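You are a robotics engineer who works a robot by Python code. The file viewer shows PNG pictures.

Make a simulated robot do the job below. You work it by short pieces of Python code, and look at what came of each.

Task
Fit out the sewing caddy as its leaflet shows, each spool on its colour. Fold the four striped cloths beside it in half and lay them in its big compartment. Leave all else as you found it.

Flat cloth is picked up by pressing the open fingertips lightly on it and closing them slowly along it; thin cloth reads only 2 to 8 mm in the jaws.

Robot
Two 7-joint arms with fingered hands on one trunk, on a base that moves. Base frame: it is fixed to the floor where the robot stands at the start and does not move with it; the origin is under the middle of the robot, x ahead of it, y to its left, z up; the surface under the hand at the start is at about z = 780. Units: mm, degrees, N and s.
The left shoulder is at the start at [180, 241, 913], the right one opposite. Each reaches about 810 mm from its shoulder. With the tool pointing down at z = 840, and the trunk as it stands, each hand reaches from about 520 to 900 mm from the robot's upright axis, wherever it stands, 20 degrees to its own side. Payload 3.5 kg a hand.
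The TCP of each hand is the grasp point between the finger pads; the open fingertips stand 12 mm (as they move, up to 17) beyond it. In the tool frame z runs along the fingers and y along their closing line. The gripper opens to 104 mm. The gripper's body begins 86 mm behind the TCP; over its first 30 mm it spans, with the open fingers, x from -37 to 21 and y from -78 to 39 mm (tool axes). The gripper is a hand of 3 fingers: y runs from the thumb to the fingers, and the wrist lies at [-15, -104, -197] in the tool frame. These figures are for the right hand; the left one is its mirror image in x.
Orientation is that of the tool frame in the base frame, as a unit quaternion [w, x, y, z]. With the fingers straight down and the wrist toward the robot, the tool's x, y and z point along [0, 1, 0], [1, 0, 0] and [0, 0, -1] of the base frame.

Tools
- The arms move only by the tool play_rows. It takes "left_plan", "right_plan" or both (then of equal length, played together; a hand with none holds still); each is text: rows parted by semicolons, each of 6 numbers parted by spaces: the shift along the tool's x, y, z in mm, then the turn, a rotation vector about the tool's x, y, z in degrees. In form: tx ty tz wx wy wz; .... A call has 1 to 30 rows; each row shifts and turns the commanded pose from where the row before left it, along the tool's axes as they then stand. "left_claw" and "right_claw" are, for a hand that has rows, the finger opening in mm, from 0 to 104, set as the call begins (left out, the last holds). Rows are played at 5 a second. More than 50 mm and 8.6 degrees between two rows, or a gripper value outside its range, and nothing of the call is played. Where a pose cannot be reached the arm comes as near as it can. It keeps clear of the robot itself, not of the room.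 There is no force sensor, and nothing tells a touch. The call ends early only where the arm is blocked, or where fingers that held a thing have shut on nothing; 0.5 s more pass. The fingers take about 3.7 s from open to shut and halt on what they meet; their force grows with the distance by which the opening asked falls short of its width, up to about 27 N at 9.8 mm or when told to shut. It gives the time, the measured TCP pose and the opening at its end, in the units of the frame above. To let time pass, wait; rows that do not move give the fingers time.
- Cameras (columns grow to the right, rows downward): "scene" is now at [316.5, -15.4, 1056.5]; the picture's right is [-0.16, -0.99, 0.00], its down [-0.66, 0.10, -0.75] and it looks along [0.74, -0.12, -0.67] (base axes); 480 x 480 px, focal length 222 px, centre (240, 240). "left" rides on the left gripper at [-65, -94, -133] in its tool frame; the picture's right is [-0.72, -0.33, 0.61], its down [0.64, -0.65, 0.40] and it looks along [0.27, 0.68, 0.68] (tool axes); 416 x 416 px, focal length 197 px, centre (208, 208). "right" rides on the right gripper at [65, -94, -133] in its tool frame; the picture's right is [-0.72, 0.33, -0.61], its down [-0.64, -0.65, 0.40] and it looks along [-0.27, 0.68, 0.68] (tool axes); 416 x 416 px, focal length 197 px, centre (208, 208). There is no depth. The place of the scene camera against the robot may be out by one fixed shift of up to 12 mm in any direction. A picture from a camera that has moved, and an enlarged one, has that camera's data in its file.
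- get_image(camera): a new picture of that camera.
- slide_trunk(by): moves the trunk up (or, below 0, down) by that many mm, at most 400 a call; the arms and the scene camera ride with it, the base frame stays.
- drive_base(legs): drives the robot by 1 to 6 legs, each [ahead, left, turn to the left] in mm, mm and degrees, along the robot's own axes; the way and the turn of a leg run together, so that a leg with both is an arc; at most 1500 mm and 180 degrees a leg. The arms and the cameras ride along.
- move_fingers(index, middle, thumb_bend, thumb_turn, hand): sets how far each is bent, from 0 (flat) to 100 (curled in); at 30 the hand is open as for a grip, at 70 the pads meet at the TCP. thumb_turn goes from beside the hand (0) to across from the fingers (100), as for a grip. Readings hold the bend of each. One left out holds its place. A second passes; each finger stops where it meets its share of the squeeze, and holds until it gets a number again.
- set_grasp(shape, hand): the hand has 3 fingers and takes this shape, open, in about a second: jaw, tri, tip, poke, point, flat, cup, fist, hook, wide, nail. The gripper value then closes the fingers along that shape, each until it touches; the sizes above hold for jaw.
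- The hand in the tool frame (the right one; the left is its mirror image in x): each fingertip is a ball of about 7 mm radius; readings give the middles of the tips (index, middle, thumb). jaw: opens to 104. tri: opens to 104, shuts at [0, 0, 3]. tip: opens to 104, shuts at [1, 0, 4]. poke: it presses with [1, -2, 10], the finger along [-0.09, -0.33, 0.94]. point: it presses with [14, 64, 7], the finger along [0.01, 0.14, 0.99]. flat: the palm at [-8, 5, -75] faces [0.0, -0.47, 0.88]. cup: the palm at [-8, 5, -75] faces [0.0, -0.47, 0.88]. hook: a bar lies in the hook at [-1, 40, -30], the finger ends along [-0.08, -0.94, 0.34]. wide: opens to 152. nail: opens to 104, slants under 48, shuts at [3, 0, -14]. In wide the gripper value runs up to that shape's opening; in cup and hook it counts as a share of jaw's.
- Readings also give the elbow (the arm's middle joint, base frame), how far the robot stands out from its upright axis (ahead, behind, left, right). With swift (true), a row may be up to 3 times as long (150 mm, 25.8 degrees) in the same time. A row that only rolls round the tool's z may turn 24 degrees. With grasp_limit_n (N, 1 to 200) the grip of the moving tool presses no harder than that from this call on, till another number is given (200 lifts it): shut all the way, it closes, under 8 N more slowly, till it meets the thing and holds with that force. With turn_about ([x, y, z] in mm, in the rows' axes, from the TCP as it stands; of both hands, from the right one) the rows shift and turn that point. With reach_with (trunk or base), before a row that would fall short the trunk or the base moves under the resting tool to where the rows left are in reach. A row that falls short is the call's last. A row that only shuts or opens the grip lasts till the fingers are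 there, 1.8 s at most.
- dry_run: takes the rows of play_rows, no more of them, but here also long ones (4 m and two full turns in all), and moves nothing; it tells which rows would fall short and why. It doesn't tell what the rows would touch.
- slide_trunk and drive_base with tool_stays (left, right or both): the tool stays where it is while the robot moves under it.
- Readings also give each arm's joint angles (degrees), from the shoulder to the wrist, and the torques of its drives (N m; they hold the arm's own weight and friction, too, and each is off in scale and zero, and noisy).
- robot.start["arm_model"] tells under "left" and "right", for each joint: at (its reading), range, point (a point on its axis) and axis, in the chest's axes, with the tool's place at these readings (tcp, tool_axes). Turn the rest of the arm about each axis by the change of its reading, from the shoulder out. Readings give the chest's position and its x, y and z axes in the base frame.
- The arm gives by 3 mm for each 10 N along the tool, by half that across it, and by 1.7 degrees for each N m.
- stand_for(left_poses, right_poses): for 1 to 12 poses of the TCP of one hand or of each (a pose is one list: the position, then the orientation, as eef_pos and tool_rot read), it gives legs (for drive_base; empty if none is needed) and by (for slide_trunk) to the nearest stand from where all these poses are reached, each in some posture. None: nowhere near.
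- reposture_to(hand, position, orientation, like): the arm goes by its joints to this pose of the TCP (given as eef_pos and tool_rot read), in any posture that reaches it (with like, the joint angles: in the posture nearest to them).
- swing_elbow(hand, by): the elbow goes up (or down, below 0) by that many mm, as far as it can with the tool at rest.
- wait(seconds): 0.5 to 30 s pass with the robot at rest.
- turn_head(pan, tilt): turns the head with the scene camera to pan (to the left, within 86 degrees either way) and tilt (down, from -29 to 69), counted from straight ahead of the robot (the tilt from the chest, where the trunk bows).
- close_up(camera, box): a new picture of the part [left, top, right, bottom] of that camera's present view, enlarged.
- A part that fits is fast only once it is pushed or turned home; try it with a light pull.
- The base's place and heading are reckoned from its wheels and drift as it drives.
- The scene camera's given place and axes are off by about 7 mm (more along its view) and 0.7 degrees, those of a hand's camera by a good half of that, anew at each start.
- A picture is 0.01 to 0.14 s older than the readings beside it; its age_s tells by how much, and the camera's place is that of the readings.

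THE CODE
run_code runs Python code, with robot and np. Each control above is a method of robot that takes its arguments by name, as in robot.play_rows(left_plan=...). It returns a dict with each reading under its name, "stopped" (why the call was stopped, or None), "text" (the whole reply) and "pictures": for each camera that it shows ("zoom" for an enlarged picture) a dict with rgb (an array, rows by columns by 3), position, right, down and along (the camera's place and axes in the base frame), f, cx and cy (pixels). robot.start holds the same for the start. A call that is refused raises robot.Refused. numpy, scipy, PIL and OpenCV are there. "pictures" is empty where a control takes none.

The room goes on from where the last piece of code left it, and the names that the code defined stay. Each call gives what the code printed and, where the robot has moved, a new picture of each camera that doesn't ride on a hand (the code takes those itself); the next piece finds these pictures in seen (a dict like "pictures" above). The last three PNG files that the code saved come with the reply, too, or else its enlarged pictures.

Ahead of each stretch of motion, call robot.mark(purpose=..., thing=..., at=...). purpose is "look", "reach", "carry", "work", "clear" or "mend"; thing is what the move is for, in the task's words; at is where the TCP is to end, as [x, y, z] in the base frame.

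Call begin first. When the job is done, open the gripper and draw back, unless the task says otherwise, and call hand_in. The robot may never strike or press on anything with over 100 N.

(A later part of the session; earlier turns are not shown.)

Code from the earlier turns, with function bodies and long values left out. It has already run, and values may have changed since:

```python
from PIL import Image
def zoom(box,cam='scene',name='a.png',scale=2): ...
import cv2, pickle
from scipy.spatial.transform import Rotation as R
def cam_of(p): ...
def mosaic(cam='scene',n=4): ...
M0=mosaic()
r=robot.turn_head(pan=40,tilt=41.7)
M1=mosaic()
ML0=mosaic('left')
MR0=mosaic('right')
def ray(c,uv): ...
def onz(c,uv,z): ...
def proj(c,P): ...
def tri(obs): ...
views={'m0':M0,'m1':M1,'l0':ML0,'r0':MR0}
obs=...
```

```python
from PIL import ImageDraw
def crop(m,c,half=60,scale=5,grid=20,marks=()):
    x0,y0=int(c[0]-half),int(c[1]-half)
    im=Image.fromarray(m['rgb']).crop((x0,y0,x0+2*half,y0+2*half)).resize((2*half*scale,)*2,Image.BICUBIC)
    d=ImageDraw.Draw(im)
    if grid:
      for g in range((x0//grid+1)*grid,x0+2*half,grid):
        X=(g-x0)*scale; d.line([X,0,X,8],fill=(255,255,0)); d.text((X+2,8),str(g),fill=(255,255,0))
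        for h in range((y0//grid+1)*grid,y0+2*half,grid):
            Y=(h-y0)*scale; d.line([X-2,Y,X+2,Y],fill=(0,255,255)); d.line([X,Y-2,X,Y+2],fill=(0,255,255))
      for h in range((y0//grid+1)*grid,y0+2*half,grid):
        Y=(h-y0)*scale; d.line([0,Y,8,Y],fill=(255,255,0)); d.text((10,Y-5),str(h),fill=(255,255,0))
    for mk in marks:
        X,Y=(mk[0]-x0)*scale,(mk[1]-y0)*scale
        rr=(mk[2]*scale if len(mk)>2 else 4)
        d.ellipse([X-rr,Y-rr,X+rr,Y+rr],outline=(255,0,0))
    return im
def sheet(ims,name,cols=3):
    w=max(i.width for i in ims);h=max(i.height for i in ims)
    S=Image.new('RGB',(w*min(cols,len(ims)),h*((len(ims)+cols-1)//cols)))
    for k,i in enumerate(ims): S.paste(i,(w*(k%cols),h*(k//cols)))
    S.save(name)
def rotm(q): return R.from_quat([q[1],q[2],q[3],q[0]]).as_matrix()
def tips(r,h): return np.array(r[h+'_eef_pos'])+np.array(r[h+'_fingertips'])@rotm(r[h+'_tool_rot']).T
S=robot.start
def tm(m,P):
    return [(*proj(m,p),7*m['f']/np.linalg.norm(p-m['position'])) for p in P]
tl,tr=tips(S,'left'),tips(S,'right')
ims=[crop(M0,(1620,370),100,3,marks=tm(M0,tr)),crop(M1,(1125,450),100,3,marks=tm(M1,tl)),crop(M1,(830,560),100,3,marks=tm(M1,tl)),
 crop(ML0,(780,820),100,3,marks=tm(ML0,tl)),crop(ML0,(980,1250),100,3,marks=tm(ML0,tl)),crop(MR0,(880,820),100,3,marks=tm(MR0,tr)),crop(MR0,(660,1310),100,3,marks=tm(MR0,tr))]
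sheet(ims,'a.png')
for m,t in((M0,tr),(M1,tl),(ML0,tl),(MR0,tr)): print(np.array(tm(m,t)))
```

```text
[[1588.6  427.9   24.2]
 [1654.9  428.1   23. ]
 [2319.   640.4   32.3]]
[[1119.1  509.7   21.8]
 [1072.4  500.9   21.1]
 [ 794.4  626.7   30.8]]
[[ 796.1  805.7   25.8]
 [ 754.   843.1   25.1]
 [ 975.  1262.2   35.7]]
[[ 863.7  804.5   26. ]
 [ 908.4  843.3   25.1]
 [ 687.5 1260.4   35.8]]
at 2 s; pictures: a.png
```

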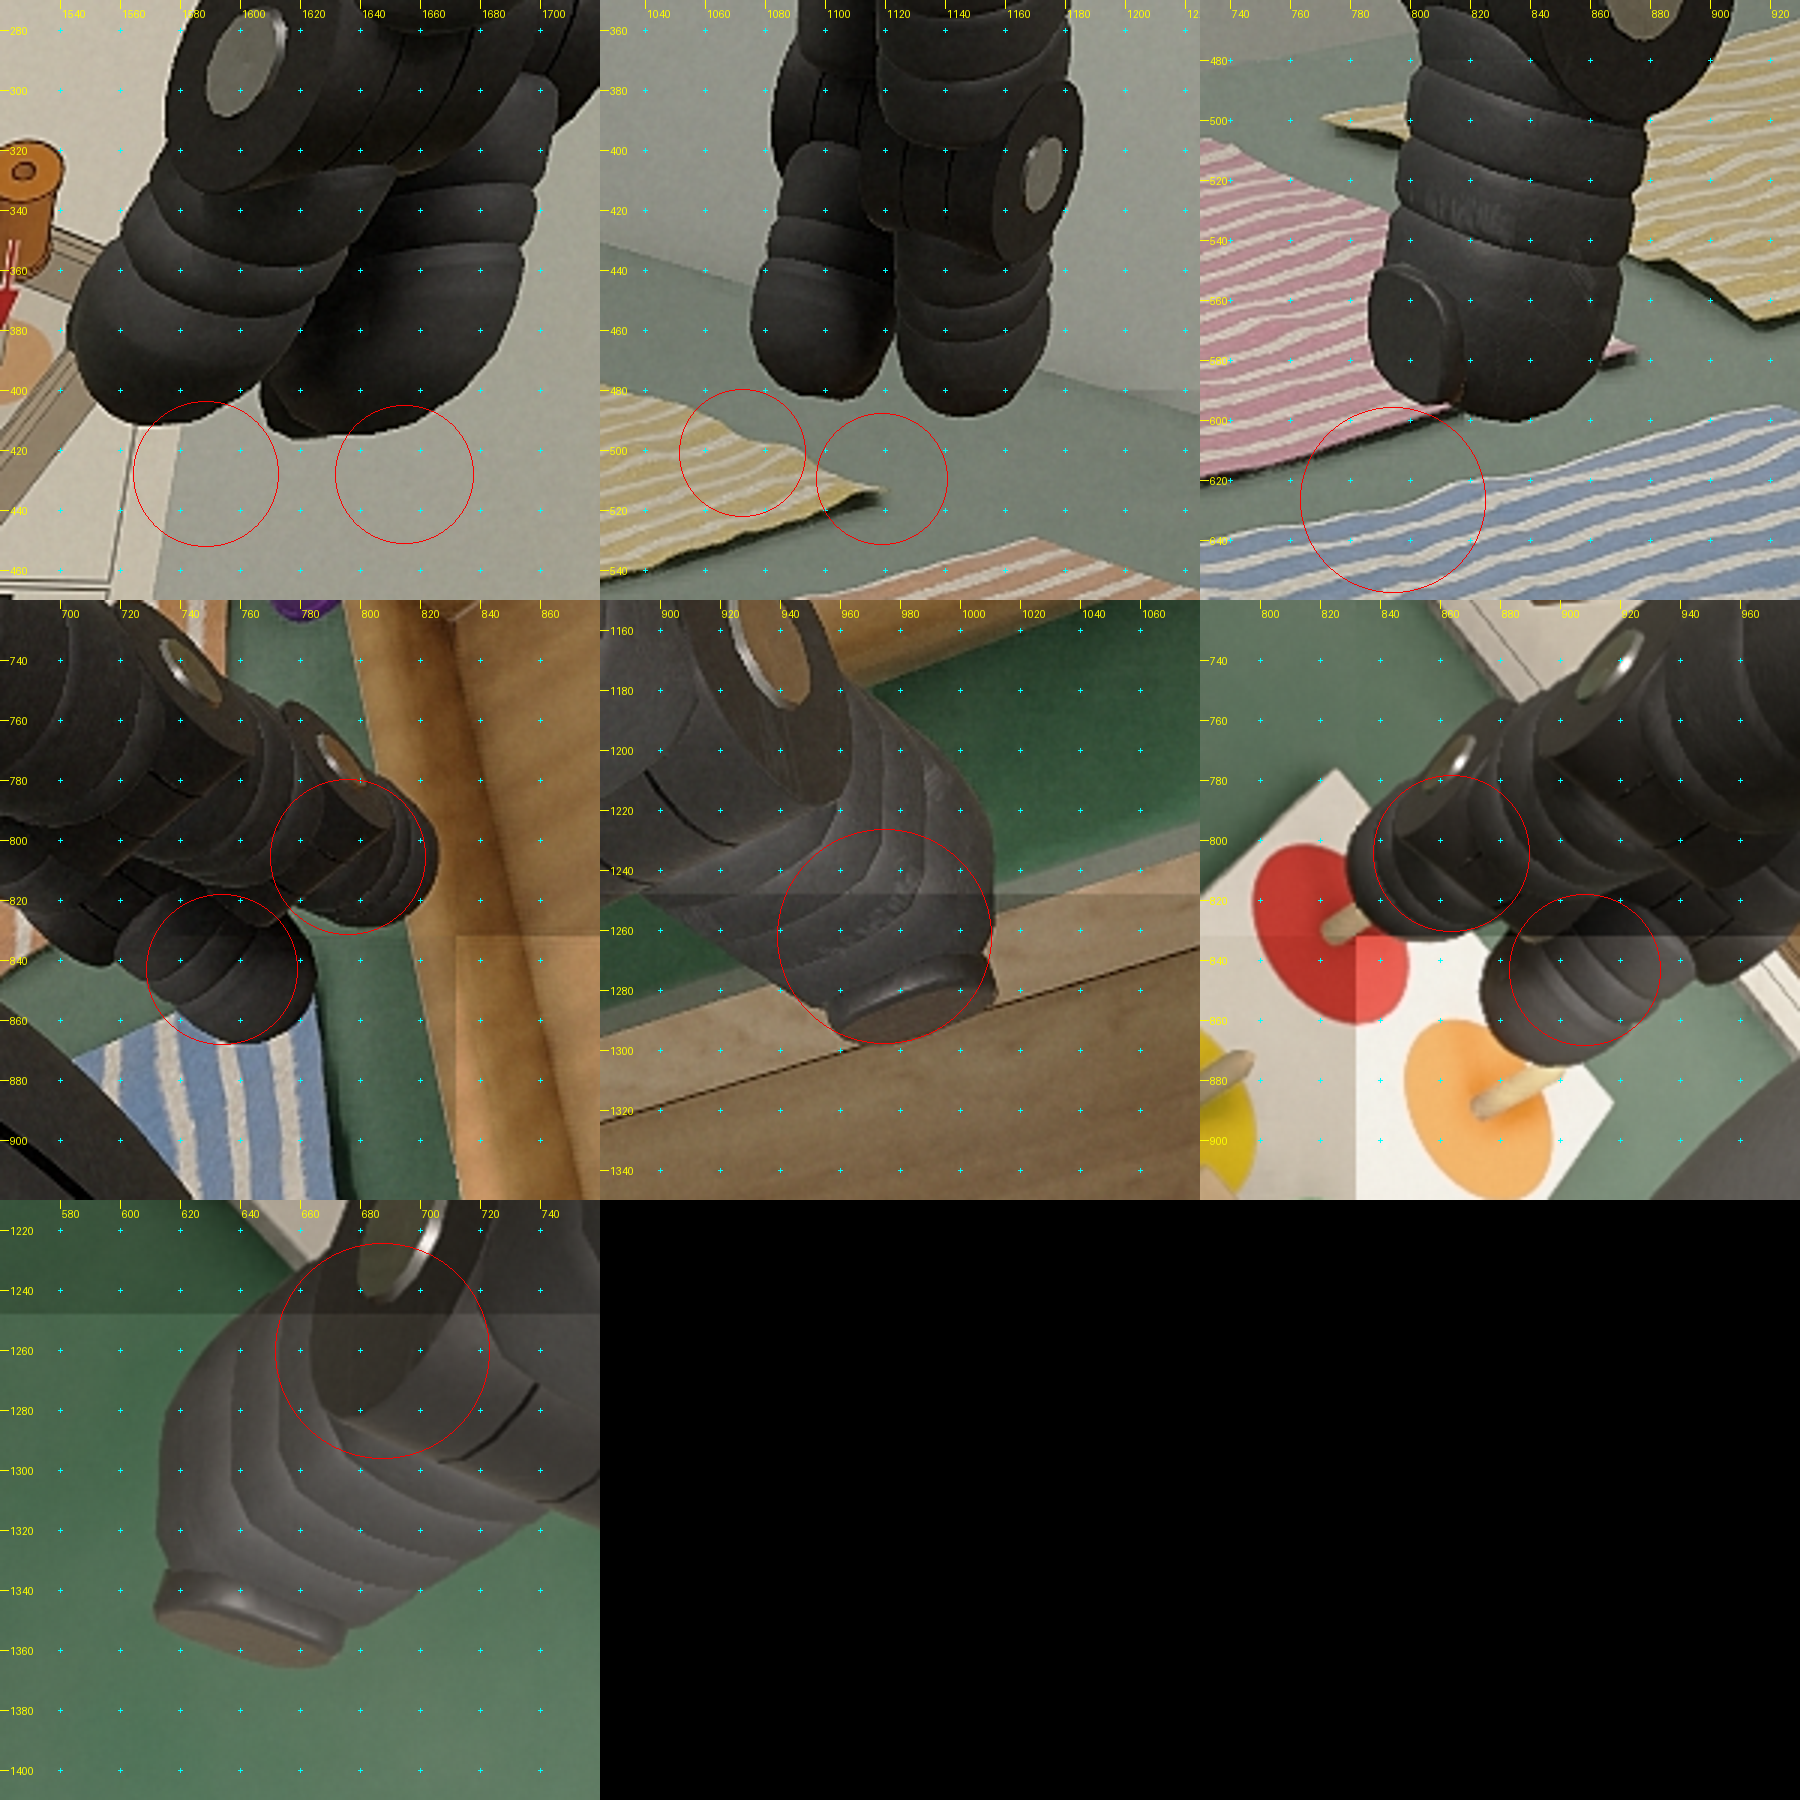

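```python
from scipy.optimize import least_squares
for k,m in views.items(): m['kind']={'m':'scene','l':'left','r':'right'}[k[0]]
def corr(m,x):
    k=m['kind']; i={'scene':0,'left':6,'right':12}[k]
    B=np.stack([m['right'],m['down'],m['along']],1)
    U,_,Vt=np.linalg.svd(B); B=U@Vt
    pos=m['position']+B@x[i:i+3]
    if k=='scene': pos=pos+x[18:21]
    B2=B@R.from_rotvec(np.radians(x[i+3:i+6])).as_matrix()
    c=dict(m); c.update(position=pos,right=B2[:,0],down=B2[:,1],along=B2[:,2],f=m['f']*(1+x[21+i//6]/100))
    return c
known=[('m0',tr[0],(1576,383),3),('m0',tr[1],(1642,386),4),('m1',tl[0],(1148,464),2),('m1',tl[1],(1099,459),2),('m1',tl[2],(830,565),3),
 ('l0',tl[0],(800,803),3),('l0',tl[1],(760,842),3),('l0',tl[2],(977,1262),4),('r0',tr[0],(855,807),3),('r0',tr[1],(900,849),3),('r0',tr[2],(652,1322),5)]
def BA(obs,known,extra=None,fs=0.01,verbose=True,x0=None):
    names=list(obs)
    xi=np.zeros(24) if x0 is None else x0
    P0=[tri([(corr(views[v],xi),uv) for v,uv in obs[k].items()])[0] for k in names]
    sig=np.array([7,7,12,.7,.7,.7, 4,4,8,.4,.4,.4, 4,4,8,.4,.4,.4, 6,6,6, fs,fs,fs])
    def f(z,det=False):
        x=z[:24];P=dict(zip(names,z[24:].reshape(-1,3)))
        C={v:corr(m,x) for v,m in views.items()}
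        r=[x/sig];D={}
        for k in names:
            for v,uv in obs[k].items():
                e=proj(C[v],P[k])-uv; r.append(e/1.2); D[k,v]=e
        for j,(v,p,uv,s) in enumerate(known):
            e=proj(C[v],p)-uv; r.append(e/s); D[j,v]=e
        if extra: r.append(np.atleast_1d(extra(P)))
        return D if det else np.concatenate(r)
    s=least_squares(f,np.concatenate([xi,np.ravel(P0)]),loss='soft_l1',f_scale=2,x_scale='jac')
    P=dict(zip(names,s.x[24:].reshape(-1,3)))
    if verbose:
        print('cost',s.cost); print(np.array2string(s.x[:24].reshape(-1,3),precision=2))
        D=f(s.x,True)
        for k in names: print(k,P[k],{v:tuple(np.round(D[k,v],1).tolist()) for v in obs[k]})
        for j,kk in enumerate(known): print(j,kk[0],D[j,kk[0]])
    return s.x[:24],P
def ex(P):
    z=np.array([P[k][2] for k in('red','yellow','black','purple','green','orange','pink')])
    z2=np.array([P[k][2] for k in('ribNL','ribNR','ribFL','ribFR')])
    return np.r_[(z-z.mean())/.3,(z2-z2.mean())/.5,(P['rackFL'][2]-P['rackNL'][2])/.5]
X,P=BA(obs,known,ex)
X2,P2=BA(obs,known,ex,fs=3)
```

```text
cost 39.64827791630179
[[-2.55  3.07 -0.54]
 [-1.06 -0.29 -0.52]
 [-1.15 -1.68 -8.35]
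 [-0.21 -0.04 -0.05]
 [ 3.81 -1.12  9.62]
 [ 0.01 -0.14 -0.03]
 [-8.29 -3.14 -1.57]
 [ 0.   -0.   -0.  ]]
red [1028.1  196.5  819.6] {'m0': (-0.7, 0.3), 'm1': (0.6, -0.7), 'l0': (0.3, 0.0), 'r0': (-0.1, 0.2)}
yellow [870.3 155.2 819.5] {'m0': (0.3, -0.7), 'm1': (-0.3, -0.2), 'l0': (1.0, -0.0), 'r0': (-0.2, -0.6)}
black [837.9  73.6 819.7] {'m0': (0.1, -0.4), 'm1': (-0.8, 0.7), 'l0': (-0.2, -0.2), 'r0': (0.5, 0.3)}
purple [852.7 268.6 819.6] {'m0': (1.0, 0.0), 'm1': (-0.0, -0.5), 'l0': (0.3, 0.1), 'r0': (-0.4, -0.6)}
green [ 798.9 -136.6  819.6] {'m0': (-0.3, 0.6), 'l0': (-0.0, -0.2), 'r0': (0.3, -0.1)}
orange [ 707.1 -168.3  819.6] {'m0': (-0.2, 0.3), 'l0': (-0.4, -0.2), 'r0': (0.0, 0.7)}
pink [ 481.1 -109.4  819.6] {'m0': (-0.5, -0.3), 'r0': (0.1, 0.7)}
rackFL [ 763.5 -246.2  787.1] {'m0': (-0.9, -0.6), 'l0': (0.4, 0.6), 'r0': (0.9, 0.8)}
rackNL [ 485.2 -187.7  787. ] {'m0': (-0.0, -0.4), 'r0': (-0.2, 0.3)}
leafBL [880.4 -57.6 785.6] {'m0': (0.4, -0.9), 'm1': (-1.3, -0.7), 'l0': (0.5, -0.8), 'r0': (-0.1, 1.4)}
leafTL [1024.1  -88.9 1044.2] {'m0': (0.2, 0.2), 'r0': (0.0, -0.3)}
ribNL [471.2 113.5 819.5] {'m0': (-0.8, -0.2), 'm1': (0.6, 0.3), 'l0': (0.1, -0.1)}
ribNR [468.6 100.3 819.5] {'m0': (-0.5, -0.2), 'm1': (0.7, 0.3), 'l0': (-0.0, 0.3)}
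ribFL [746.   54.4 819.7] {'m0': (0.2, 0.3), 'm1': (0.0, 0.4), 'l0': (0.1, 0.3), 'r0': (0.4, -0.8)}
ribFR [742.9  41.4 819.9] {'m0': (0.1, 0.2), 'm1': (-0.7, 1.5), 'l0': (-1.0, -1.6), 'r0': (-0.1, 0.2)}
orcFR [1033.2  251.8  781.7] {'m0': (0.4, 1.5), 'm1': (0.2, -1.0), 'l0': (-0.2, -0.2), 'r0': (-0.1, -0.3)}
blNL [575.6 627.5 778.1] {'m1': (0.8, 0.1), 'l0': (-0.3, 0.6)}
blNR [509.4 381.7 783.2] {'m1': (0.4, 0.0), 'l0': (-0.1, 0.3)}
pkNL [631.5 928.  773.5] {'m1': (0.5, 0.1), 'l0': (-0.2, 0.3)}
pkNR [579.5 669.1 780.1] {'m1': (-0.4, -0.0), 'l0': (0.1, -0.3)}
tabNL [ 623.8 1028.8  768.8] {'m1': (0.2, 0.0), 'l0': (-0.1, 0.1)}
0 m0 [ 6.3 -3.2]
1 m0 [ 6.6 -5. ]
2 m1 [-2.6  1.8]
3 m1 [-0.3 -1.5]
4 m1 [1.6 6.1]
5 l0 [2.  6.8]
6 l0 [1.3 3.6]
7 l0 [ -4.3 -19.2]
8 r0 [-2.7  0.6]
9 r0 [-0.6 -0.8]
10 r0 [  1.9 -21.4]
cost 31.10086410312529
[[-2.84  3.57 -1.59]
 [-0.96 -0.22 -0.48]
 [-1.33 -0.55 -3.74]
 [-0.09  0.05 -0.16]
 [ 3.2  -2.09 14.45]
 [-0.24  0.02  0.04]
 [-8.37 -3.13 -1.65]
 [ 0.38 -0.9  -1.5 ]]
red [1030.8  196.4  818.8] {'m0': (-1.4, 0.2), 'm1': (0.9, -0.6), 'l0': (-0.1, 0.5), 'r0': (0.1, 0.9)}
yellow [872.  155.  818.7] {'m0': (-0.1, -0.5), 'm1': (0.1, 0.2), 'l0': (0.5, -0.0), 'r0': (-0.1, -0.5)}
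black [839.5  73.3 818.9] {'m0': (-0.1, -0.1), 'm1': (-0.5, 1.0), 'l0': (-0.7, -0.1), 'r0': (0.6, 0.5)}
purple [854.5 268.4 818.7] {'m0': (1.0, 0.3), 'm1': (0.7, -0.0), 'l0': (-0.1, -0.6), 'r0': (-0.9, -1.2)}
green [ 800.4 -137.6  818.8] {'m0': (0.1, 0.7), 'l0': (-0.2, 0.1), 'r0': (0.4, -0.1)}
orange [ 708.3 -169.1  818.8] {'m0': (-0.2, 0.5), 'l0': (-0.1, -0.3), 'r0': (0.1, -0.0)}
pink [ 481.7 -109.7  818.8] {'m0': (-0.5, -0.6), 'r0': (-0.1, 0.9)}
rackFL [ 764.8 -247.6  786.3] {'m0': (-0.3, -0.6), 'l0': (0.6, 0.9), 'r0': (0.9, -0.2)}
rackNL [ 485.4 -188.   786.3] {'m0': (0.1, -0.0), 'r0': (-0.1, -0.1)}
leafBL [881.2 -58.2 785.3] {'m0': (0.3, -0.9), 'm1': (-0.5, -0.7), 'l0': (0.2, 0.0), 'r0': (-0.3, 1.5)}
leafTL [1029.7  -90.  1044.3] {'m0': (-0.0, -0.0), 'r0': (-0.0, 0.0)}
ribNL [472.1 113.9 818.3] {'m0': (-0.4, -0.4), 'm1': (0.1, -0.3), 'l0': (0.6, 0.0)}
ribNR [469.5 100.7 818.3] {'m0': (-0.2, -0.4), 'm1': (0.2, -0.5), 'l0': (0.6, 0.4)}
ribFL [747.4  54.2 818.7] {'m0': (0.2, 0.8), 'm1': (0.1, 0.8), 'l0': (-0.4, 0.1), 'r0': (0.5, -0.8)}
ribFR [744.4  41.  818.9] {'m0': (0.1, 0.6), 'm1': (-0.7, 1.8), 'l0': (-1.5, -1.7), 'r0': (0.1, 0.2)}
orcFR [1034.9  251.5  781.3] {'m0': (-0.4, 1.4), 'm1': (0.9, -0.9), 'l0': (-0.4, 0.0), 'r0': (-0.1, 0.3)}
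blNL [572.9 620.3 781.4] {'m1': (0.7, 0.1), 'l0': (-0.3, 0.5)}
blNR [508.7 379.7 784.6] {'m1': (0.8, 0.0), 'l0': (-0.3, 0.6)}
pkNL [626.2 911.7 778.7] {'m1': (-0.2, -0.0), 'l0': (0.1, -0.1)}
pkNR [576.4 660.6 783.7] {'m1': (-0.5, -0.1), 'l0': (0.2, -0.4)}
tabNL [ 618.  1008.3  774.8] {'m1': (-0.5, -0.1), 'l0': (0.2, -0.3)}
0 m0 [ 4. -3.]
1 m0 [ 4.  -4.7]
2 m1 [-3.   1.7]
3 m1 [-0.6 -1.5]
4 m1 [2.2 5.6]
5 l0 [1.2 4.1]
6 l0 [-0.2  1.4]
7 l0 [ -1.7 -13.3]
8 r0 [-2.4  0.9]
9 r0 [ 0.1 -0.3]
10 r0 [ 0.  -7.4]
at 2 s; pictures: none, as the robot has not moved
```

```python
def ortho(c,z,xr,yr,res=1.0,grid=50,name=None,marks=()):
    xs=np.arange(xr[1],xr[0],-res); ys=np.arange(yr[1],yr[0],-res)
    G=np.stack(np.meshgrid(xs,ys,indexing='ij'),-1); G=np.concatenate([G,np.full(G.shape[:2]+(1,),z)],-1)
    uv=proj(c,G).astype(np.float32)-0.5
    uv[((G-c['position'])@c['along'])<1]=-10
    im=Image.fromarray(cv2.remap(c['rgb'],uv[...,0],uv[...,1],cv2.INTER_CUBIC))
    d=ImageDraw.Draw(im)
    if grid:
      for x in range(int(np.ceil(xr[0]/grid))*grid,int(xr[1])+1,grid):
        d.text((2,(xr[1]-x)/res-5),str(x),fill=(255,255,0))
        for y in range(int(np.ceil(yr[0]/grid))*grid,int(yr[1])+1,grid):
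            a,b=(yr[1]-y)/res,(xr[1]-x)/res; d.line([a-3,b,a+3,b],fill=(255,0,0)); d.line([a,b-3,a,b+3],fill=(255,0,0))
      for y in range(int(np.ceil(yr[0]/grid))*grid,int(yr[1])+1,grid): d.text(((yr[1]-y)/res-8,2),str(y),fill=(255,255,0))
    for mk in marks:
        a,b=(yr[1]-mk[1])/res,(xr[1]-mk[0])/res; rr=mk[2]/res if len(mk)>2 else 3
        d.ellipse([a-rr,b-rr,a+rr,b+rr],outline=(0,255,255))
    if name: im.save(name)
    return im
ortho(corr(M0,X),780,(300,1250),(-600,600),0.8,name='a.png')
ortho(corr(M1,X),780,(300,1350),(-100,1150),0.8,name='b.png');
```

```text
at 2 s; pictures: a.png, b.png
```

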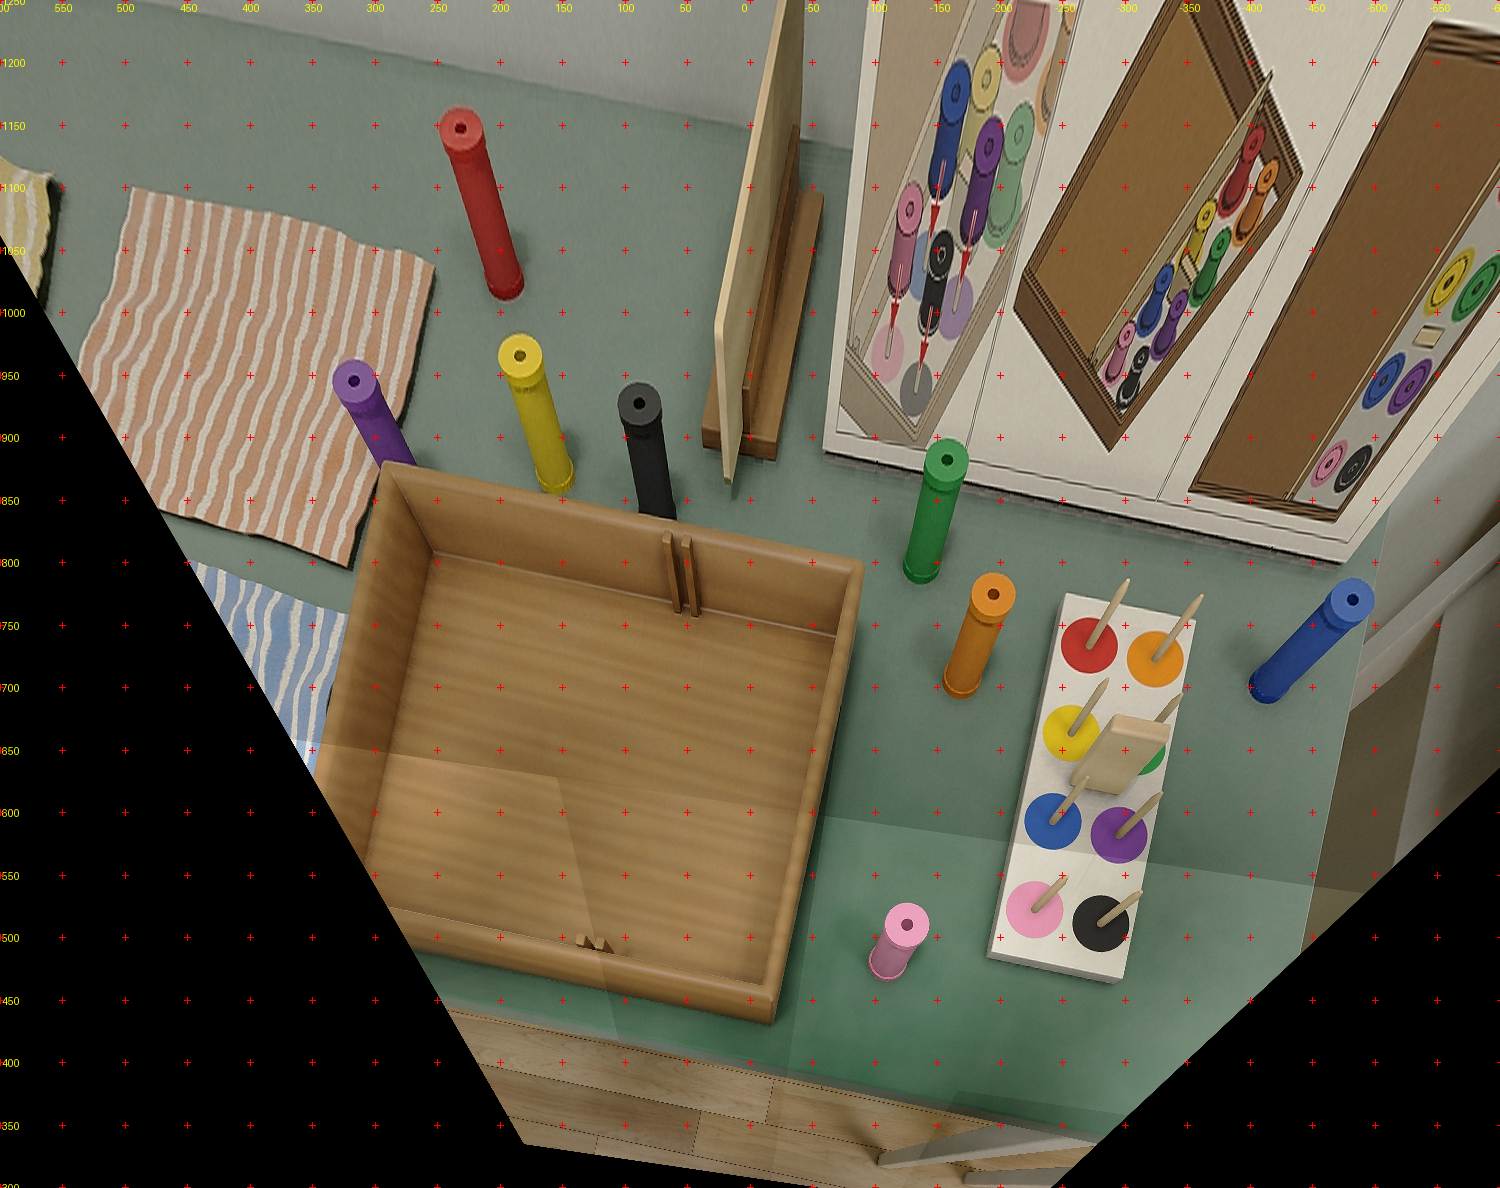

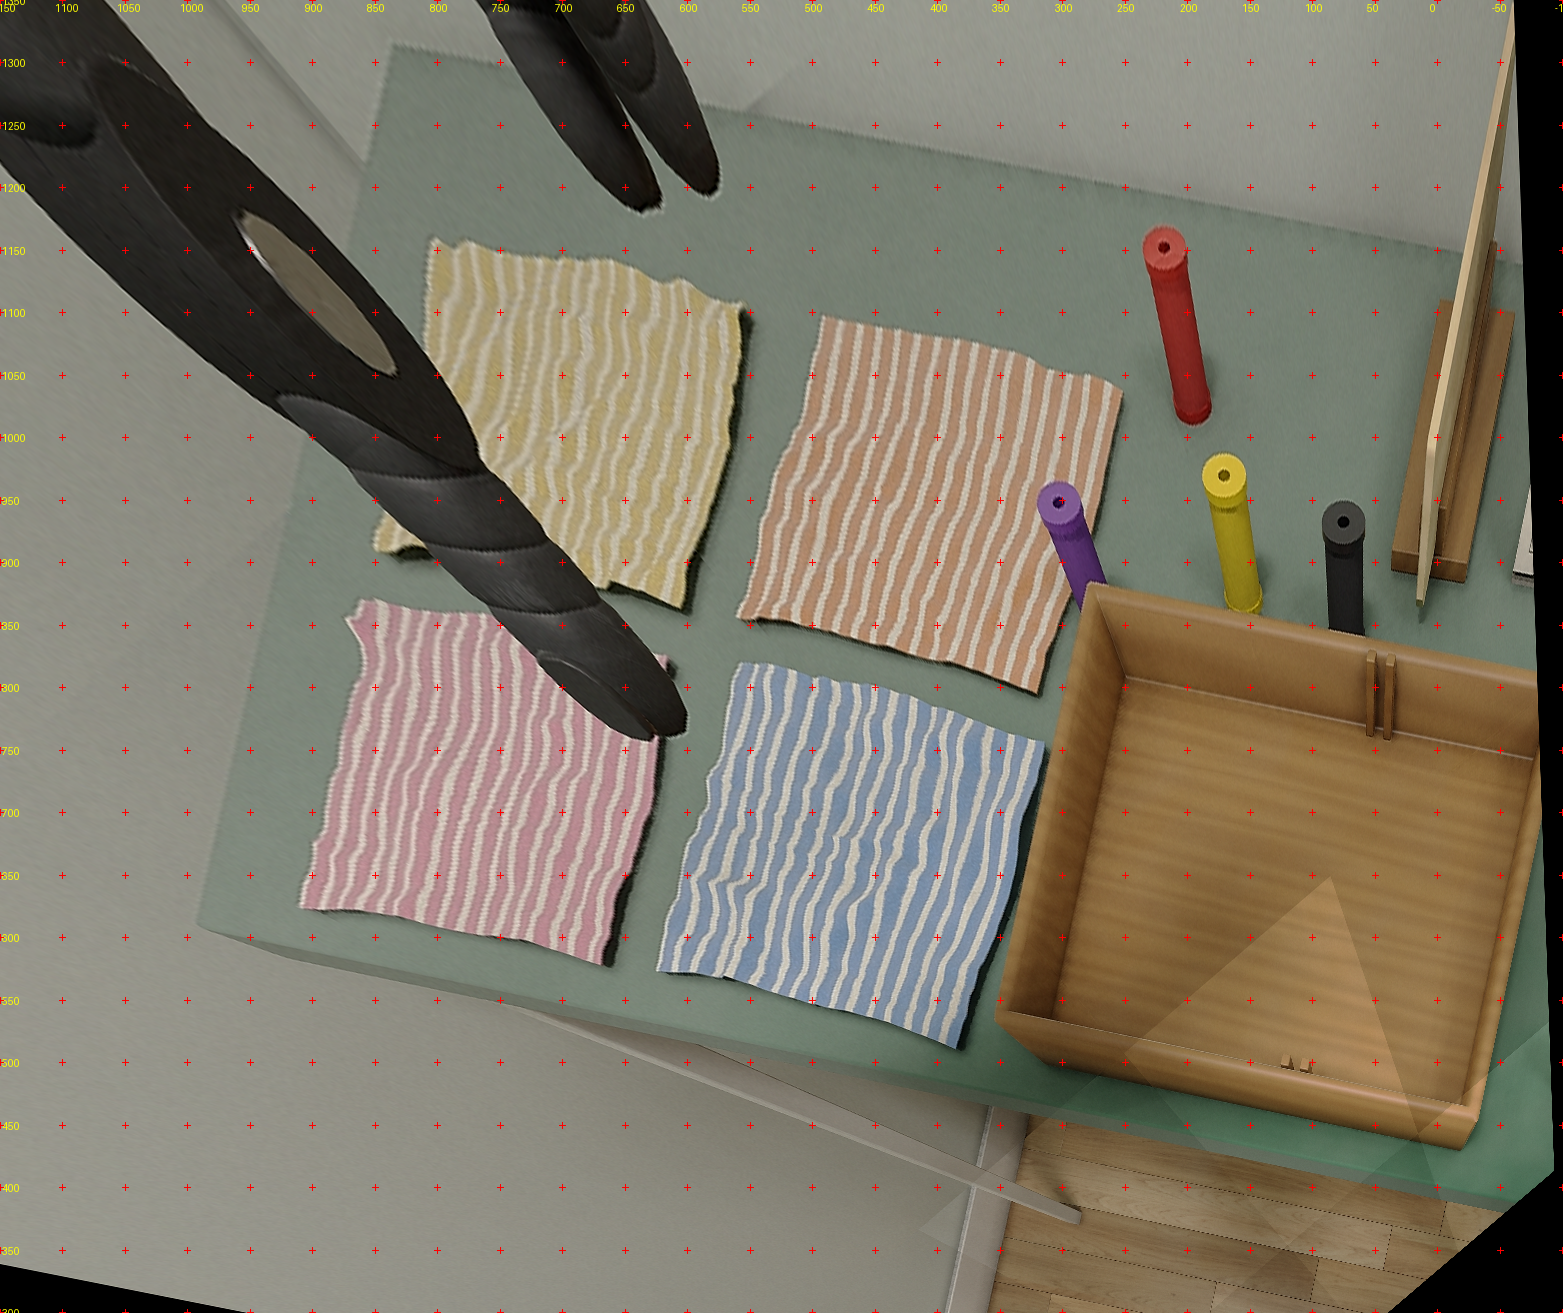

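```python
AM=robot.start['arm_model']
def rv(a,t):
    a=np.asarray(a,float); K=np.array([[0,-a[2],a[1]],[a[2],0,-a[0]],[-a[1],a[0],0]]); return np.eye(3)+np.sin(t)*K+(1-np.cos(t))*K@K
ARM={}
for h in AM:
    m=AM[h]; ax=np.array(m['axis']); ax/=np.linalg.norm(ax,axis=1)[:,None]
    T=np.array(m['tool_axes']).T; U,_,Vt=np.linalg.svd(T)
    ARM[h]=dict(at=np.array(m['at']),rng=np.array(m['range']),pt=np.array(m['point']),ax=ax,tcp=np.array(m['tcp']),R=U@Vt)
def fk(h,q):
    a=ARM[h]; Rm=np.eye(3); t=np.zeros(3); pts=[];axs=[]
    for i in range(7):
        pts.append(Rm@a['pt'][i]+t); axs.append(Rm@a['ax'][i])
        Ri=rv(a['ax'][i],np.radians(q[i]-a['at'][i])); t=Rm@(a['pt'][i]-Ri@a['pt'][i])+t; Rm=Rm@Ri
    return Rm@a['tcp']+t,Rm@a['R'],np.array(pts),np.array(axs)
def chest(r): return np.array(r['chest position']),np.array(r['chest axes']).T
def ik(h,p,Rt,q0,ch,it=80,mar=3):
    cp,cR=ch; p=cR.T@(np.array(p)-cp); Rt=cR.T@Rt; a=ARM[h]; q=np.array(q0,float); lo,hi=a['rng'][:,0]+mar,a['rng'][:,1]-mar
    for k in range(it):
        pp,RR,pts,axs=fk(h,q)
        e=np.r_[p-pp,200*R.from_matrix(Rt@RR.T).as_rotvec()]
        if np.linalg.norm(e)<0.3: break
        J=np.vstack([np.cross(axs,pp-pts).T,200*axs.T])
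        act=np.ones(7)
        for _ in range(3):
            Ja=J*act; dq=Ja.T@np.linalg.solve(Ja@Ja.T+100*np.eye(6),e)
            bad=((q<=lo+1e-6)&(dq<0))|((q>=hi-1e-6)&(dq>0))
            if not bad.any(): break
            act[bad]=0
        dq=np.degrees(dq); dq*=min(1,12/max(1e-9,np.abs(dq).max())); q=np.clip(q+dq,lo,hi)
    return q,np.linalg.norm(e),pts@cR.T+cp
for h in('left','right'):
    p,Rm,pts,_=fk(h,S[h+'_joint angles']); cp,cR=chest(S); print(cR@p+cp); print(pts@cR.T+cp)
    print(np.linalg.norm(np.diff(pts,axis=0),axis=1))
c1=corr(M1,X);c0=corr(M0,X)
TH=np.radians(-11.5); Uv=np.array([np.cos(TH),np.sin(TH),0]); Vv=np.array([-np.sin(TH),np.cos(TH),0])
def uv(p): return np.array([p@Uv,p@Vv,p[2]])
print('left wall',uv(onz(c1,(50,1268),0)),uv(onz(c1,(600,1020),0)),uv(onz(c1,(760,945),0)))
print('leg',uv(onz(c1,(660,1103),0)),uv(onz(c0,(1320,1768),0)),uv(onz(c0,(1642,1795),0)))
for z in(100,200,300,400): print('base corner',z,onz(c1,(440,1695),z),onz(c1,(570,1920),z),onz(c1,(215,1830),z))
print('table edge',[uv(onz(c0,q,780)) for q in((0,1385),(1920,1515),(1920,1050),(1545,665),(0,534),(890,555))],uv(onz(c1,(416,543),780)),uv(onz(c1,(1022,431),780)))
```

```text
[473.9 208.5 987.2]
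[[ 180.3  173.5  913.1]
 [ 180.3  240.5  913.1]
 [ 220.2  313.4  949. ]
 [ 324.8  466.8 1053.5]
 [ 350.6  396.3 1109.4]
 [ 369.6  223.6 1184.5]
 [ 402.6  223.5 1140.5]]
[ 67.   90.5 213.   93.6 189.3  55. ]
[ 451.1 -186.8 1018.1]
[[ 180.3 -173.5  913.1]
 [ 180.3 -240.5  913.1]
 [ 222.5 -307.6  956.6]
 [ 328.6 -446.1 1079. ]
 [ 344.8 -374.8 1137.7]
 [ 346.5 -202.2 1215.2]
 [ 379.6 -202.1 1171.4]]
[ 67.   90.4 213.1  93.7 189.3  54.9]
left wall [-294.1 1263.7    0. ] [ 418.5 1254.8    0. ] [ 712.1 1257.9    0. ]
leg [ 424.2 1036.3    0. ] [ 410.8 -269.6    0. ] [ 408.4 -544.6    0. ]
base corner 100 [100.3 469.9 100. ] [100.3 273.9 100. ] [-50.2 522.4 100. ]
base corner 200 [119.5 427.  200. ] [119.5 251.6 200. ] [-15.2 474.  200. ]
base corner 300 [138.6 384.1 300. ] [138.6 229.2 300. ] [ 19.7 425.5 300. ]
base corner 400 [157.8 341.1 400. ] [157.8 206.8 400. ] [ 54.7 377.1 400. ]
table edge [array([395.4, 335.6, 780. ]), array([ 391.6, -210.9,  780. ]), array([ 566.1, -334.8,  780. ]), array([ 928.9, -336.6,  780. ]), array([1127.3,  982.1,  780. ]), array([1124. ,  151.8,  780. ])] [ 400.5 1092.8  780. ] [1118.4 1077.4  780. ]
at 2 s; pictures: none, as the robot has not moved
```

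```python
def Rdown(psi,tilt=0,roll=0):
    # tool y at heading psi (deg); tilt about tool y, roll about tool x
    a=np.radians(psi); y=np.array([np.cos(a),np.sin(a),0]); z=np.array([0,0,-1.]); x=np.cross(y,z)
    return np.stack([x,y,z],1)@rv([0,1,0],np.radians(tilt))@rv([1,0,0],np.radians(roll))
def quat(Rm):
    q=R.from_matrix(Rm).as_quat(); return [float(q[3]),float(q[0]),float(q[1]),float(q[2])]
def rows_of(p0,R0,poses):
    out=[]
    for p,Rm in poses:
        t=R0.T@(np.array(p)-p0); w=np.degrees(R.from_matrix(R0.T@Rm).as_rotvec()); out.append(' '.join('%.3f'%v for v in np.r_[t,w])); p0,R0=np.array(p,float),Rm
    return '; '.join(out)
def pose(r,h): return np.array(r[h+'_eef_pos']),rotm(r[h+'_tool_rot'])
LAST=r
def dry(h,poses):
    p0,R0=pose(LAST,h)
    return robot.dry_run(**{h+'_plan':rows_of(p0,R0,poses)})
d=dry('left',[((850,100,900),Rdown(-90,30)),((850,100,830),Rdown(-90,30))]); print(d)
d=dry('left',[((980,0,900),Rdown(-90,0))]); print(d['text'])
d=dry('right',[((450,-100,830),Rdown(0,0))]); print(d['text'])
print(robot.stand_for(left_poses=[[1000,-12,825]+quat(Rdown(-101.5,0))]))
print(robot.stand_for(left_poses=[[1000,-12,825]+quat(Rdown(-101.5,30)),[607,77,825]+quat(Rdown(-101.5,30))]))
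cl,cr=corr(ML0,X),corr(MR0,X)
ims=[crop(M0,(790,660),60),crop(M0,(840,520),60),crop(ML0,(1030,420),60),crop(ML0,(925,280),60),crop(MR0,(620,425),60),crop(MR0,(800,385),60),crop(M1,(1735,775),60)]
sheet(ims,'a.png')
```

```text
{'stopped': None, 'text': 'left hand would fall short: row 1, 2 (row 1: the arm is stretched; short by 24.0 mm and 6.0 degrees; no clear posture reaches the last pose from here; it does with the base 100.0 mm ahead and 0.0 to the left; it does with the tool turned by [18.0, -21.0, 11.0] degrees about the base axes; with reach_with the robot looks for a place from which the rows are in reach)\nleft fingertips at the last pose, as now bent (base frame): [[846.0, 42.0, 824.0], [861.0, 41.0, 832.0], [851.0, 159.0, 828.0]]', 'left hand would fall short': 'row 1, 2 (row 1: the arm is stretched; short by 24.0 mm and 6.0 degrees; no clear posture reaches the last pose from here; it does with the base 100.0 mm ahead and 0.0 to the left; it does with the tool turned by [18.0, -21.0, 11.0] degrees about the base axes; with reach_with the robot looks for a place from which the rows are in reach)', 'left fingertips at the last pose, as now bent (base frame)': [[846.0, 42.0, 824.0], [861.0, 41.0, 832.0], [851.0, 159.0, 828.0]], 'pictures': {}}
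left hand would fall short: row 1 (row 1: the arm is stretched; short by 232.0 mm and 38.0 degrees; no clear posture reaches the last pose from here; it does with the base 450.0 mm ahead and 0.0 to the left; with reach_with the robot looks for a place from which the rows are in reach)
left fingertips at the last pose, as now bent (base frame): [[974.0, -58.0, 897.0], [991.0, -59.0, 896.0], [980.0, 59.0, 898.0]]
every row is in reach
right fingertips at the last pose, as now bent (base frame): [[508.0, -94.0, 827.0], [509.0, -111.0, 826.0], [391.0, -100.0, 828.0]]
{'stopped': None, 'text': 'legs: [[300.0, 75.0, 0.0], [0.0, 0.0, -60.0]]\nby: 200.0', 'legs': [[300.0, 75.0, 0.0], [0.0, 0.0, -60.0]], 'by': 200.0, 'pictures': {}}
{'stopped': None, 'text': 'legs: [[225.0, -75.0, 0.0], [0.0, 0.0, -60.0]]\nby: 200.0', 'legs': [[225.0, -75.0, 0.0], [0.0, 0.0, -60.0]], 'by': 200.0, 'pictures': {}}
at 2 s; pictures: scene, a.png
```

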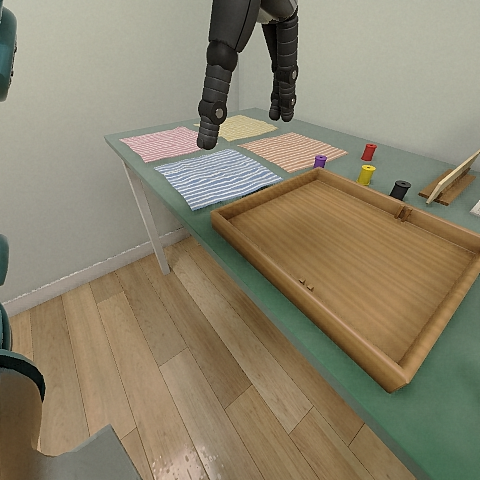

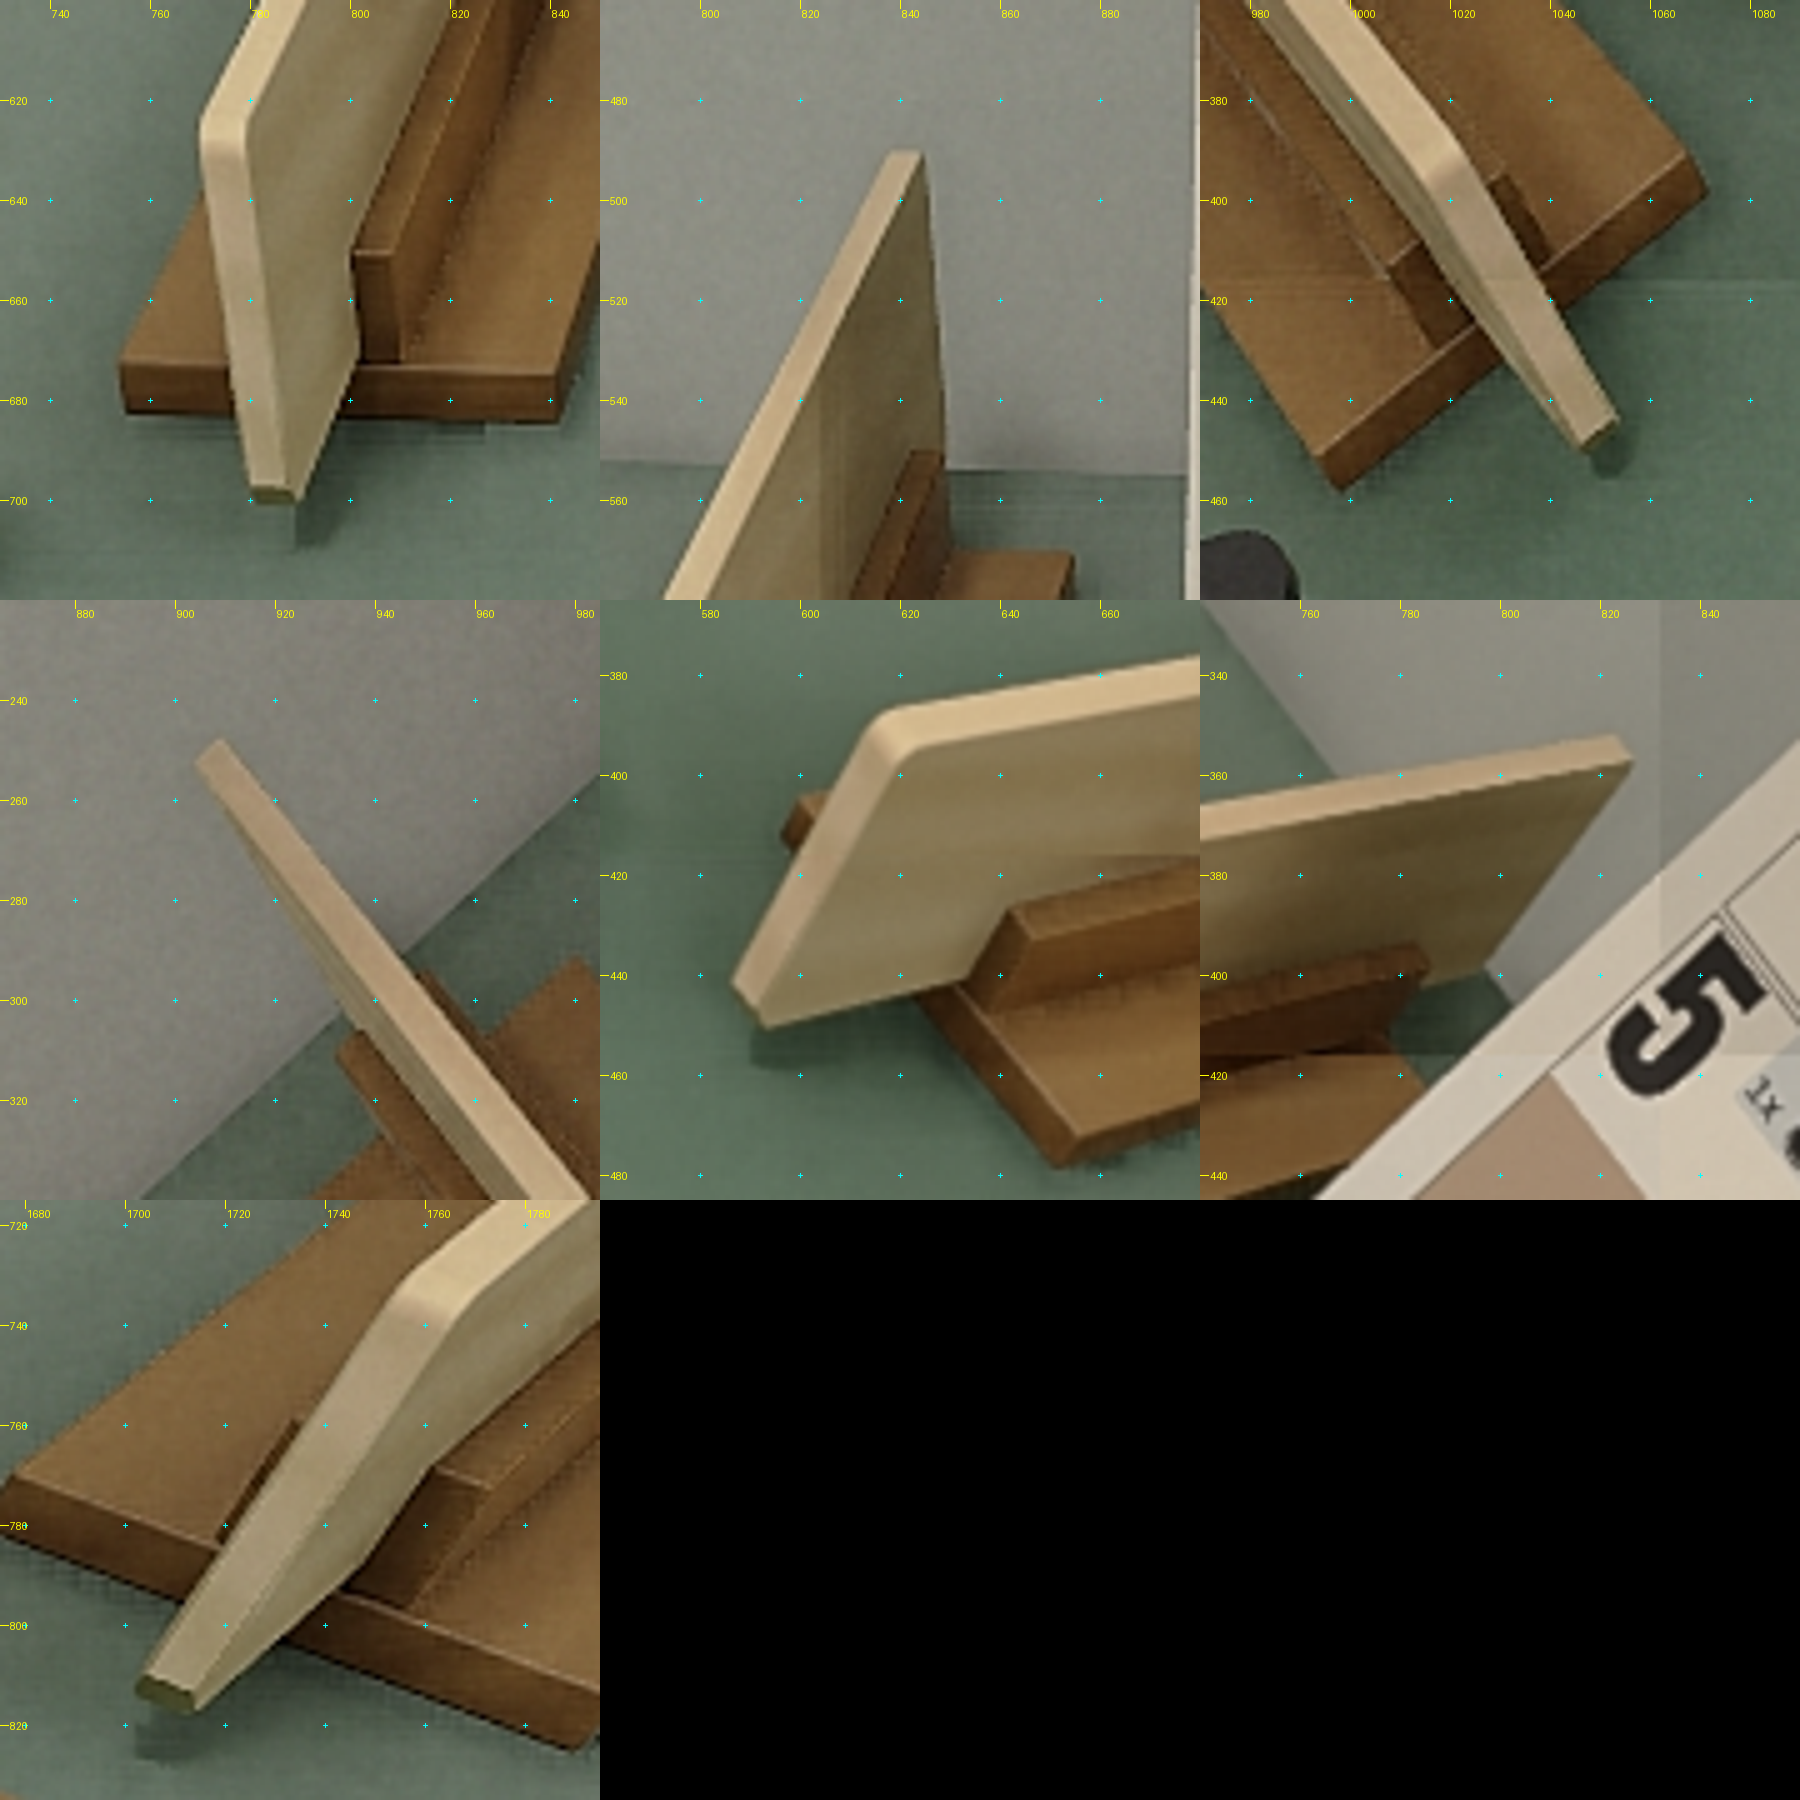

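```python
obs['divNT']={'m0':(774.5,628),'l0':(1019,392),'r0':(615.5,393),'m1':(1760,735)}
obs['divNB']={'m0':(784.3,697),'l0':(1049.5,446),'r0':(589,444),'m1':(1708.5,811.5)}
obs['divFT']={'m0':(841.3,490),'l0':(906.5,250),'r0':(825,354.5)}
def T(o,x=None): 
    return tri([(corr(views[v],X if x is None else x),u_) for v,u_ in o.items()])
for k in('divNT','divNB','divFT'): p,e=T(obs[k]); print(k,p,uv(p),e)
sheet([crop(M0,(1400,850),90,4),crop(MR0,(785,950),90,4),crop(M0,(1480,1030),90,4),crop(MR0,(660,1090),90,4)],'a.png',2)
sheet([crop(M0,(722,760),40,7,10),crop(M0,(475,1210),50,6,10),crop(M1,(1612,850),50,6,10),crop(M1,(1225,1135),40,7,10),crop(ML0,(1085,525),40,7,10),crop(ML0,(1376,950),40,7,10),crop(MR0,(462,440),40,7,10)],'b.png',3)
```

```text
divNT [843.2  17.2 836.8] [822.9 184.9 836.8] [0.3, 0.4, 0.7, 0.5]
divNB [845.1  17.1 791.5] [824.8 185.2 791.5] [0.1, 0.3, 0.0, 0.3]
divFT [1124.5  -36.4  836.5] [1109.2  188.6  836.5] [0.4, 0.1, 0.5]
at 2 s; pictures: a.png, b.png
```

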